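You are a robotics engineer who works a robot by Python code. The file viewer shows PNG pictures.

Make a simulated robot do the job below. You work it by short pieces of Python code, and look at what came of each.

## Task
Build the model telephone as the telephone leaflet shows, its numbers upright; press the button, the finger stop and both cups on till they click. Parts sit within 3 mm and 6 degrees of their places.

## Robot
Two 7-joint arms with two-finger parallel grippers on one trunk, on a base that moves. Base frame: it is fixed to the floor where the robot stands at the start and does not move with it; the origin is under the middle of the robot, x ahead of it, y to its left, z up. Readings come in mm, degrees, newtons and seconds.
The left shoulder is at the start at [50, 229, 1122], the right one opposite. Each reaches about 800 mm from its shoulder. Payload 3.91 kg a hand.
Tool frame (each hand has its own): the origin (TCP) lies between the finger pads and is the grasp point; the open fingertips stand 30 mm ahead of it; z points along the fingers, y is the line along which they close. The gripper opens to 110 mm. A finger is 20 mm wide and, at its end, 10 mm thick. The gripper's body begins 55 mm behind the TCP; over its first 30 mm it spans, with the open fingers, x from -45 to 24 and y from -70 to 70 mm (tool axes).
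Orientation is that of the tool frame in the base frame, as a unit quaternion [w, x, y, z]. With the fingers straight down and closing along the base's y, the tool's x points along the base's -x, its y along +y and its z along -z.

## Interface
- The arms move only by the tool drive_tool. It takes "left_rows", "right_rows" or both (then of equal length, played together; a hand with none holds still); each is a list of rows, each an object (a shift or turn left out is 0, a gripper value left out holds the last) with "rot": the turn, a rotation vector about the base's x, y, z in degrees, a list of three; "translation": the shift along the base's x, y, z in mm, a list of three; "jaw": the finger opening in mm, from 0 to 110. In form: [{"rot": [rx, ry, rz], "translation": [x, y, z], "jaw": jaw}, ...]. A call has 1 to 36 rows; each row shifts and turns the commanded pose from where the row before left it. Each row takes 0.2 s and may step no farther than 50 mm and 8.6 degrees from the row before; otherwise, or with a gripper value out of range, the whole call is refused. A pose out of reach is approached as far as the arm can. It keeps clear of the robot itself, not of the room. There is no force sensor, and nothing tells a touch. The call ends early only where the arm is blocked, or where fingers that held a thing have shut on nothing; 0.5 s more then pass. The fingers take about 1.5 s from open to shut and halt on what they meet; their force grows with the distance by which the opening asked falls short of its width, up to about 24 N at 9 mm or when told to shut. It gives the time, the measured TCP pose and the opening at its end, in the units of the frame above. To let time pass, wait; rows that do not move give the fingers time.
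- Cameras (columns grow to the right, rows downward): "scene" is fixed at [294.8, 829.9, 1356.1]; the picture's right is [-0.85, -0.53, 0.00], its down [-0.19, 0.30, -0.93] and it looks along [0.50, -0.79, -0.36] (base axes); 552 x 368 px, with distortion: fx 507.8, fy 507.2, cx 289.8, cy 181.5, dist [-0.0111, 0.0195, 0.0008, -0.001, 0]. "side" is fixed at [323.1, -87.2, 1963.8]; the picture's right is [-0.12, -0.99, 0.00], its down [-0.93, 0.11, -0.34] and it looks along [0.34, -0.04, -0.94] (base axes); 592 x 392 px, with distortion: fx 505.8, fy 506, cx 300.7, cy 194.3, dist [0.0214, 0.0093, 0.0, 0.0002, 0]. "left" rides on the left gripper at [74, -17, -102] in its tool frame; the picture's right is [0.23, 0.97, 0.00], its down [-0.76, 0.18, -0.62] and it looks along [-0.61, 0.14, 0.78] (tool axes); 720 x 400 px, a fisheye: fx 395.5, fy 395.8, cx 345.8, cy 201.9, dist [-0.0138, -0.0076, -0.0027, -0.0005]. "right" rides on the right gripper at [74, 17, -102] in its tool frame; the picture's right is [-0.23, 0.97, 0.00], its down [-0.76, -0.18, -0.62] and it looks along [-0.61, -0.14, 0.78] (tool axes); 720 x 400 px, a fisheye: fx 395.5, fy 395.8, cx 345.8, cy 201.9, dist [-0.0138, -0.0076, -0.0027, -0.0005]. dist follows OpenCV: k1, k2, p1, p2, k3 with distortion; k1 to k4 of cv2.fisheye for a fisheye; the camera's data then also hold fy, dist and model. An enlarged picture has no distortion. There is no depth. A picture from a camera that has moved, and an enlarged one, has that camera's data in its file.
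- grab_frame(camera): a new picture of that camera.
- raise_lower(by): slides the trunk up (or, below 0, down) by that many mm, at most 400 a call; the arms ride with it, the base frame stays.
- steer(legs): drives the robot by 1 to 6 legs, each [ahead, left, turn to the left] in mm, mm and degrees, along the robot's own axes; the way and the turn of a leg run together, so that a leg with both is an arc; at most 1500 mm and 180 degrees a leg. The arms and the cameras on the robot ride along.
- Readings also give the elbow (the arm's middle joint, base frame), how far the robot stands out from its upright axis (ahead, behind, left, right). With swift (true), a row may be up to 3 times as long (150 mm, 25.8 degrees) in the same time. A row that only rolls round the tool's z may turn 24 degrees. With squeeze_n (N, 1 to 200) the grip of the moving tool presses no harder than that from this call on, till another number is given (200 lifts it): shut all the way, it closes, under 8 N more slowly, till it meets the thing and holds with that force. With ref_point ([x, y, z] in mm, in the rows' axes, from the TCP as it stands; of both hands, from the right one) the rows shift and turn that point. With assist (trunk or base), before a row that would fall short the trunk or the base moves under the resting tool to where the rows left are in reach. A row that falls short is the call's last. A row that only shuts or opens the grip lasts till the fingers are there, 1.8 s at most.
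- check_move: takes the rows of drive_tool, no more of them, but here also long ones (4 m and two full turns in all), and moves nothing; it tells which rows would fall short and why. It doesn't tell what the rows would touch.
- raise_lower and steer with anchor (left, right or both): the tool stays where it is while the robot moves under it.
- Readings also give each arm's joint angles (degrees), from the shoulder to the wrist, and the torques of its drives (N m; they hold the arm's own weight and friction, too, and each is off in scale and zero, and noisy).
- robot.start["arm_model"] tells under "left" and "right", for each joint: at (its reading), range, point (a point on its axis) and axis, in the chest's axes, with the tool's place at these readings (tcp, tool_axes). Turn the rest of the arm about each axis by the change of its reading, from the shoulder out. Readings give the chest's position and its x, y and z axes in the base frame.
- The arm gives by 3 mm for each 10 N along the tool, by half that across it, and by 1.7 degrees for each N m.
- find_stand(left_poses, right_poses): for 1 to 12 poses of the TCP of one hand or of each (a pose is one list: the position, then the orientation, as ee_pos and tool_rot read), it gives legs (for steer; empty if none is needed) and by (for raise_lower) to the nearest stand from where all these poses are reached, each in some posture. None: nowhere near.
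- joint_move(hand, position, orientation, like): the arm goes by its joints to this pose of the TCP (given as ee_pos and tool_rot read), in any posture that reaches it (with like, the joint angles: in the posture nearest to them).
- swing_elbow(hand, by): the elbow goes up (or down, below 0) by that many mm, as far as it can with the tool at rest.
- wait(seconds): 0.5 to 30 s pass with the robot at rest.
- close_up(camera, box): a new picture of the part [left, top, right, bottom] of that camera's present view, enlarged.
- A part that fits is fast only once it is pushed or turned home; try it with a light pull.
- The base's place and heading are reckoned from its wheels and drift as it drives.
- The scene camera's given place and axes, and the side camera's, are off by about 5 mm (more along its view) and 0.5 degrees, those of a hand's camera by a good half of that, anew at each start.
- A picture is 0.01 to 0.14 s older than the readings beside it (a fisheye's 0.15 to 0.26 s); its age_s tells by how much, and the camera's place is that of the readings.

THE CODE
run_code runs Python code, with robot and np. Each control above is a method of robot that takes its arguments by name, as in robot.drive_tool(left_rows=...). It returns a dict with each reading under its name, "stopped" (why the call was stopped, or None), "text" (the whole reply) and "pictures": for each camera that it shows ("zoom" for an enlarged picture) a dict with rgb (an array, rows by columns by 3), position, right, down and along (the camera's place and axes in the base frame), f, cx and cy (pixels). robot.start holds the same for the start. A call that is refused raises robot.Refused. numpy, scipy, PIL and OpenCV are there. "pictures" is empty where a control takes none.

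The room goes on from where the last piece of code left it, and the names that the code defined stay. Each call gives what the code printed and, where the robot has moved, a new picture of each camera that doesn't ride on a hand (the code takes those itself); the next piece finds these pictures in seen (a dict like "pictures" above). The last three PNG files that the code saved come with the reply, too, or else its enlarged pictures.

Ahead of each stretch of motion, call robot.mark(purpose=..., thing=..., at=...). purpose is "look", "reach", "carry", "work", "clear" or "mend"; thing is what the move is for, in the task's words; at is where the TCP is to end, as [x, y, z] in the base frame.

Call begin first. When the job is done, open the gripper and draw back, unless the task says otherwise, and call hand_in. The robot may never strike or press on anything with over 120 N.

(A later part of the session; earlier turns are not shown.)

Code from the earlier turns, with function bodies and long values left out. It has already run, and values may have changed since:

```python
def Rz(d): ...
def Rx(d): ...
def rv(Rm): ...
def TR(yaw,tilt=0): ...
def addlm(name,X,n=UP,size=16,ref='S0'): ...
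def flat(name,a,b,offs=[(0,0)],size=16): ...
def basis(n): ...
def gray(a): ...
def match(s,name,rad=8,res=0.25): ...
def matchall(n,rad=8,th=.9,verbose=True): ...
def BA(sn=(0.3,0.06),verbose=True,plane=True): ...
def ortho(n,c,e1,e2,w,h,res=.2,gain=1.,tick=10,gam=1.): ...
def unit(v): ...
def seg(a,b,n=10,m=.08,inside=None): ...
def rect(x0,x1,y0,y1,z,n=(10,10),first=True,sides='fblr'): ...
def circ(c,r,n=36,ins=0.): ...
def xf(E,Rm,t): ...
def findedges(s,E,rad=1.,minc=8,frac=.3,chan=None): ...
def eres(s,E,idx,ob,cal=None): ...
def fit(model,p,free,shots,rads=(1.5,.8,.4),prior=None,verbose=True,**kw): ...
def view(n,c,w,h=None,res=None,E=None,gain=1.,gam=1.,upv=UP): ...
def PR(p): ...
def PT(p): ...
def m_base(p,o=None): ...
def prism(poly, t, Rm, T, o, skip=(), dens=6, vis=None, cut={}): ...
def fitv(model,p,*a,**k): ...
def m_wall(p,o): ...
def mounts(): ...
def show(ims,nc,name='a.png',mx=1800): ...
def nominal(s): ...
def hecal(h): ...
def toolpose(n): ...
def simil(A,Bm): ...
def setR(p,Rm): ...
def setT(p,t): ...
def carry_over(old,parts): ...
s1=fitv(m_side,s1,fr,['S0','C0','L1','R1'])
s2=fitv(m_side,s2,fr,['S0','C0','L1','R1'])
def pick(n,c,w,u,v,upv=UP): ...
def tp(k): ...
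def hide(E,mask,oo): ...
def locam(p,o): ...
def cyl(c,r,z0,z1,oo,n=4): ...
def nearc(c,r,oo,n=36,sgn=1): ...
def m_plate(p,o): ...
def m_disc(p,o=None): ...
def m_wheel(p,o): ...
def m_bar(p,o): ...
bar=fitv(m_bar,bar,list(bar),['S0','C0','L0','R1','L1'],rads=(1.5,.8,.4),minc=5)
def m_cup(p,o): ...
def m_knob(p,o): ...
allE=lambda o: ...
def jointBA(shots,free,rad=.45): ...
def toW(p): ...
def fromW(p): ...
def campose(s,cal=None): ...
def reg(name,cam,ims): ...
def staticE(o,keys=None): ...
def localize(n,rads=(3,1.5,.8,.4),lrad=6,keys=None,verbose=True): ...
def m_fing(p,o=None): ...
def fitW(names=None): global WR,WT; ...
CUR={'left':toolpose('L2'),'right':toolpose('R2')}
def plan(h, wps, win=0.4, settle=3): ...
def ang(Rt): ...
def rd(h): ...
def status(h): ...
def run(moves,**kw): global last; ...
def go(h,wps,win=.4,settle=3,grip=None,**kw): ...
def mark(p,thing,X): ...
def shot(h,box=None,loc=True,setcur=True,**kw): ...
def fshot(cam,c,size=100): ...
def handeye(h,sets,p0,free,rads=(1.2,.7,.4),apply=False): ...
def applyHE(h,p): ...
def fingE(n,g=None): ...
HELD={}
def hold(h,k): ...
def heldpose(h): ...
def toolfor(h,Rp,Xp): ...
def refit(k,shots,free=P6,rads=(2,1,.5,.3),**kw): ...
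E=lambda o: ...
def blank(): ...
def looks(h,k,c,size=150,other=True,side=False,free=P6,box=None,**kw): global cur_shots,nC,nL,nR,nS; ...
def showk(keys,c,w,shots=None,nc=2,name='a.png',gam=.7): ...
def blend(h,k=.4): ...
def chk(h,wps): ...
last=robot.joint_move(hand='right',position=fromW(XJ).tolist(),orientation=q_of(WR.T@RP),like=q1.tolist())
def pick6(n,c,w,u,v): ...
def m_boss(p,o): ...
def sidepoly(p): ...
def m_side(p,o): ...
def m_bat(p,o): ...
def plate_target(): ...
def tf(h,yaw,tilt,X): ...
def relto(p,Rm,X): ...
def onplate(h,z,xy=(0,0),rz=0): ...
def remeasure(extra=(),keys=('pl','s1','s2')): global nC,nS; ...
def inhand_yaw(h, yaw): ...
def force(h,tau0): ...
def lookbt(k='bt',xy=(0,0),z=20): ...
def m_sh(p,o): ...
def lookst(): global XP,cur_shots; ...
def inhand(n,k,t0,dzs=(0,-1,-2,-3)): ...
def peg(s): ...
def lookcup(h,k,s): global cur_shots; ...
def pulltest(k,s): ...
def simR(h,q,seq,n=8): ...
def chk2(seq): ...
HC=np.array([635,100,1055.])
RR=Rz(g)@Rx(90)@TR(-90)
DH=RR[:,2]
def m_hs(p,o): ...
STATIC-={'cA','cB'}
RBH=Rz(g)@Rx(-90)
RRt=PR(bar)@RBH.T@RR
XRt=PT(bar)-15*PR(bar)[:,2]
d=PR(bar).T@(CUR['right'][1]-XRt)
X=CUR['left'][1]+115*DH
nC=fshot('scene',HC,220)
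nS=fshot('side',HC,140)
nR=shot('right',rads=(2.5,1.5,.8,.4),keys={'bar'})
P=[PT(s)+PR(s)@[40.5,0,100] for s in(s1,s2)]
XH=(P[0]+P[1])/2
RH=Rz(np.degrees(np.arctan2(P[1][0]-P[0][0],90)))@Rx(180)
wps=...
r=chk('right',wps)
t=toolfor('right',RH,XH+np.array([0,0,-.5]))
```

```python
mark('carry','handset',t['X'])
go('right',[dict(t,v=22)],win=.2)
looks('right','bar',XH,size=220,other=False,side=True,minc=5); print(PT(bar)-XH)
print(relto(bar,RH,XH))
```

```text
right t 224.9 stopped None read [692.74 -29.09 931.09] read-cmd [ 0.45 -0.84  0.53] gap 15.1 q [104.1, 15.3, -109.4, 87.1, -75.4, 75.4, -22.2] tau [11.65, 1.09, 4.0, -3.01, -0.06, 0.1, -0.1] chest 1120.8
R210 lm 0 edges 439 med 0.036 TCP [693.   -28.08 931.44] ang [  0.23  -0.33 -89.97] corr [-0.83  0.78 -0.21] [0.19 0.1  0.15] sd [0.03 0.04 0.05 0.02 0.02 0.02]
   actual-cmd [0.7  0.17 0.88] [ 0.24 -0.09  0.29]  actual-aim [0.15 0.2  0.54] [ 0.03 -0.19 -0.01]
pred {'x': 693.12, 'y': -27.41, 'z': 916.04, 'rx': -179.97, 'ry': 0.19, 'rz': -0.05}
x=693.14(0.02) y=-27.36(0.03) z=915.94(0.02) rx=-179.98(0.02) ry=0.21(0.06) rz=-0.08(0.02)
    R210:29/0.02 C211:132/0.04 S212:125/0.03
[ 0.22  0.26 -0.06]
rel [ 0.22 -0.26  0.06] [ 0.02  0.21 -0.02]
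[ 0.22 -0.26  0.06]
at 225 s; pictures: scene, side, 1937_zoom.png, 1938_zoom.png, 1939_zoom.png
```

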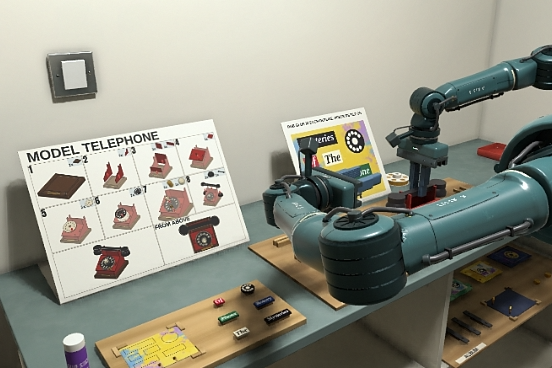

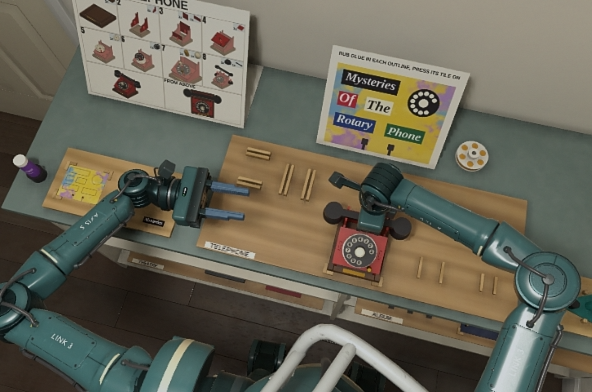

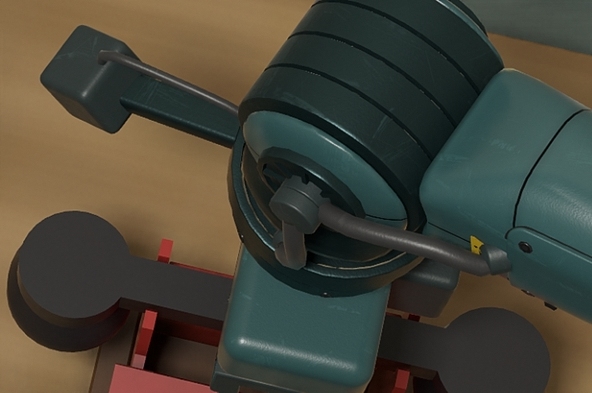

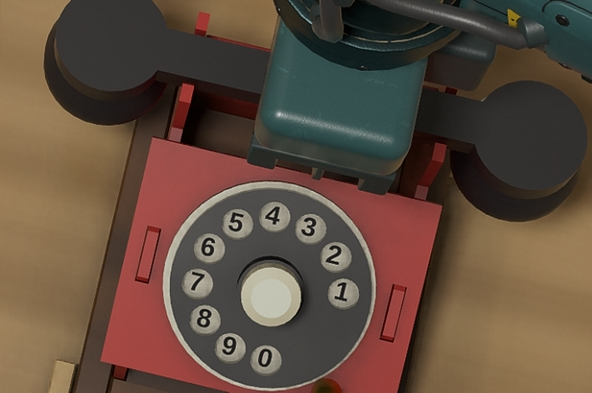

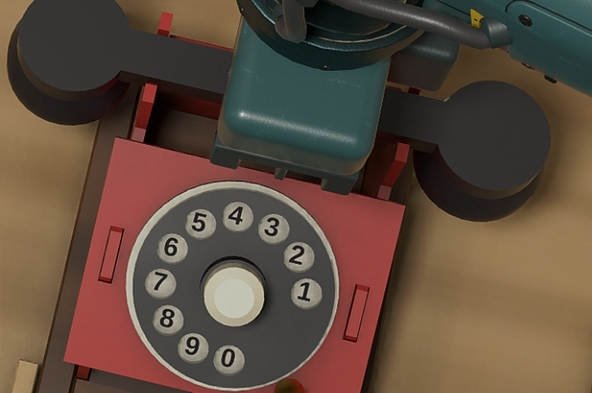

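```python
R0,X0=CUR['right']
wps=[dict(X=X0+np.array([0,0,65.]),R=R0,v=90),dict(X=np.array([645,-250,1020.]),R=R0,v=170,jaw=50)]
print(chk('right',wps))
mark('clear','handset',wps[-1]['X'])
go('right',[],grip=30,settle=0)
go('right',wps,win=.3)
remeasure()
```

```text
every row is in reach
{'stopped': None, 'text': 'every row is in reach', 'every row is in reach': '', 'pictures': {}}
right t 225.5 stopped None read [692.16 -27.82 928.69] read-cmd [-0.14  0.43 -1.87] gap 30.1 q [104.0, 15.3, -109.4, 87.1, -75.5, 75.3, -22.1] tau [12.48, 0.71, 4.49, -2.69, -0.07, 0.03, -0.09] chest 1120.7
right t 228.6 stopped None read [ 645.33 -250.86 1017.34] read-cmd [ 1.03 -0.69 -1.78] gap 50.0 q [118.0, 55.0, -109.2, 108.5, -74.0, 88.7, -39.2] tau [9.22, -3.33, 4.37, -3.62, -0.03, 0.05, -0.03] chest 1122.2
x=631.84(0.03) y=-27.41(0.03) z=867.72(0.08) rx=0.02(0.13) ry=-24.82(0.14) rz=0.04(0.07)
    C213:29/0.05 S214:90/0.03
x=651.93(0.12) y=17.60(0.09) z=816.26(0.08) rx=0.04(0.08) ry=0.35(0.09) rz=0.06(0.06)
    C213:59/0.12 S214:77/0.07
x=652.57(0.12) y=-72.43(0.14) z=815.84(0.06) rx=0.10(0.12) ry=-0.05(0.08) rz=-0.07(0.09)
    C213:48/0.04 S214:77/0.05
x=650.60(0.02) y=-27.27(0.03) rz=0.02(0.03)
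    C213:18/0.17 S214:96/0.03
at 229 s; pictures: scene, side, 1945_zoom.png, 1946_zoom.png, 1947_zoom.png
```

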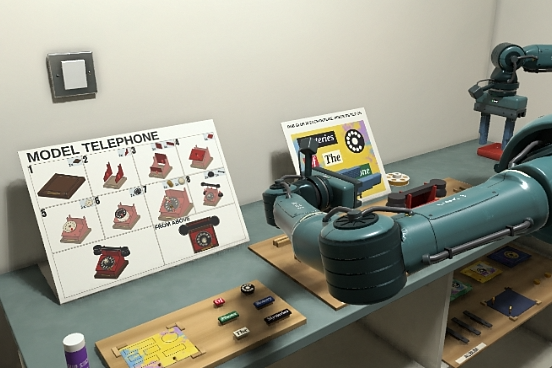

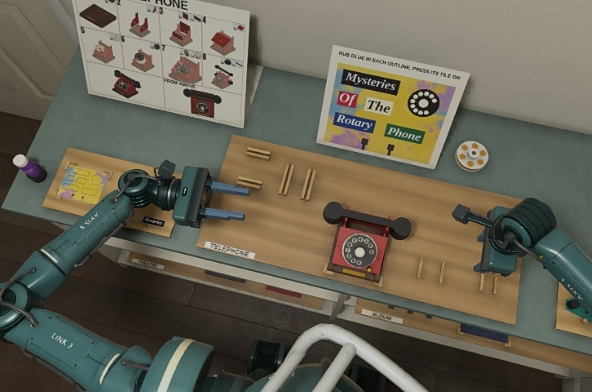

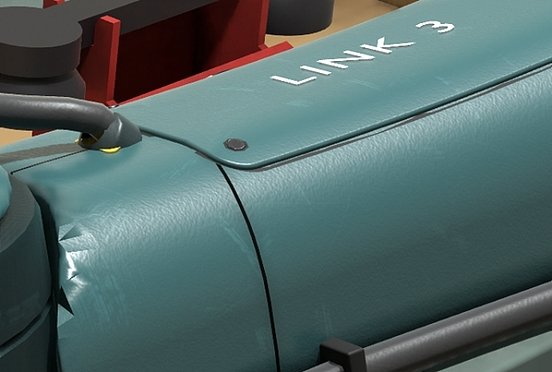

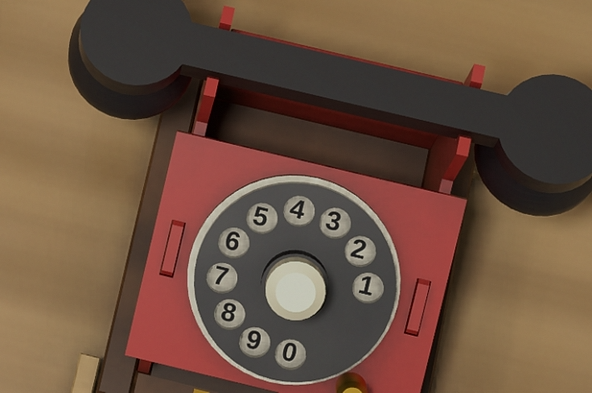

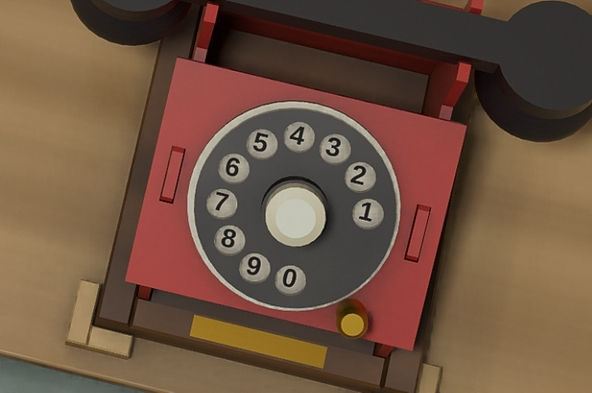

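```python
from PIL import Image
a=robot.close_up(camera='side',box=[300,190,435,290])['pictures']['zoom']['rgb']
b=robot.close_up(camera='scene',box=[150,205,250,275])['pictures']['zoom']['rgb']
c=robot.close_up(camera='scene',box=[70,232,160,292])['pictures']['zoom']['rgb']
d=robot.grab_frame(camera='left')['pictures']['left']['rgb']
e=robot.close_up(camera='scene',box=[372,165,462,225])['pictures']['zoom']['rgb']
f=robot.close_up(camera='scene',box=[20,115,250,265])['pictures']['zoom']['rgb']
W_=Image.new('RGB',(1440,1200))
for i,im in enumerate([a,b,c,d,e,f]):
    W_.paste(Image.fromarray(np.asarray(im).astype('uint8')),((i%2)*720,(i//2)*400))
try:
    n1=fshot('side',XH,230); n2=fshot('scene',XH,230)
    refit('bar',[n1,n2],minc=5)
    print(PT(bar)-XH); relto(bar,RH,XH)
except Exception as ex:
    import traceback; traceback.print_exc()
W_.save('final.png')
```

```text
x=693.20(0.02) y=-27.38(0.03) z=915.87(0.03) rx=-180.02(0.02) ry=0.02(0.06) rz=-0.07(0.01)
    S215:157/0.02 C216:150/0.04
[ 0.28  0.24 -0.13]
rel [ 0.28 -0.24  0.13] [-0.02  0.02 -0.01]
at 229 s; pictures: final.png
```

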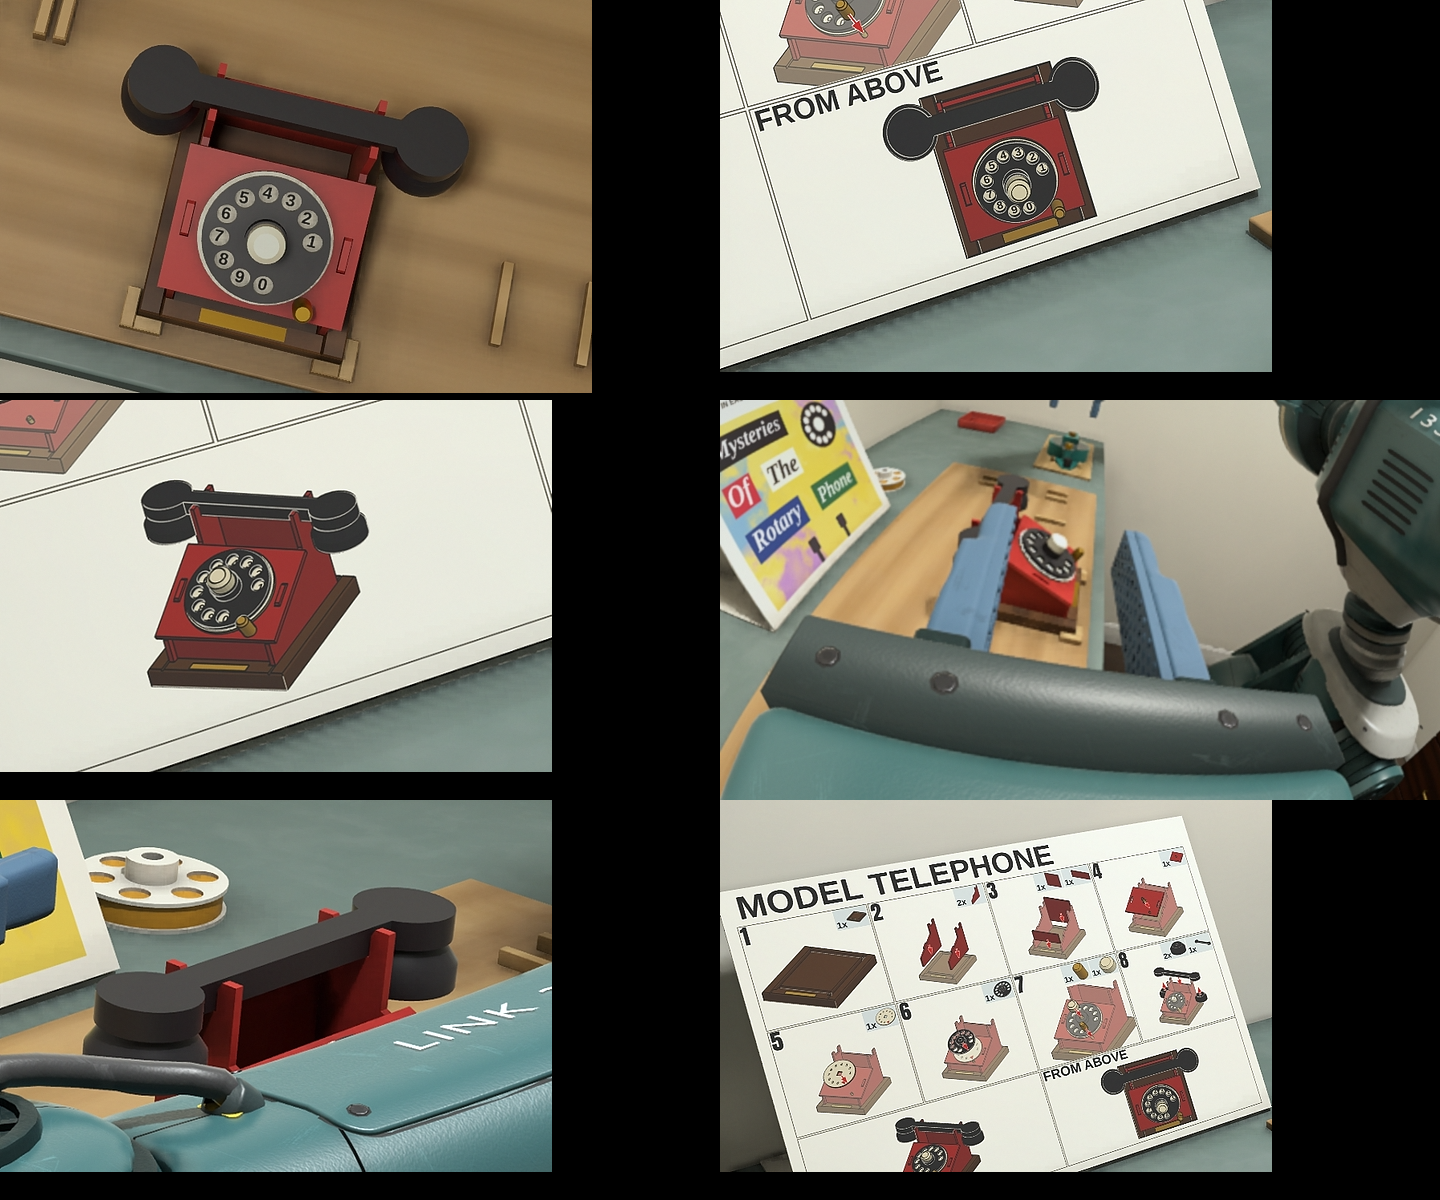

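Request:
hand_in()

```text
Handed in.
```

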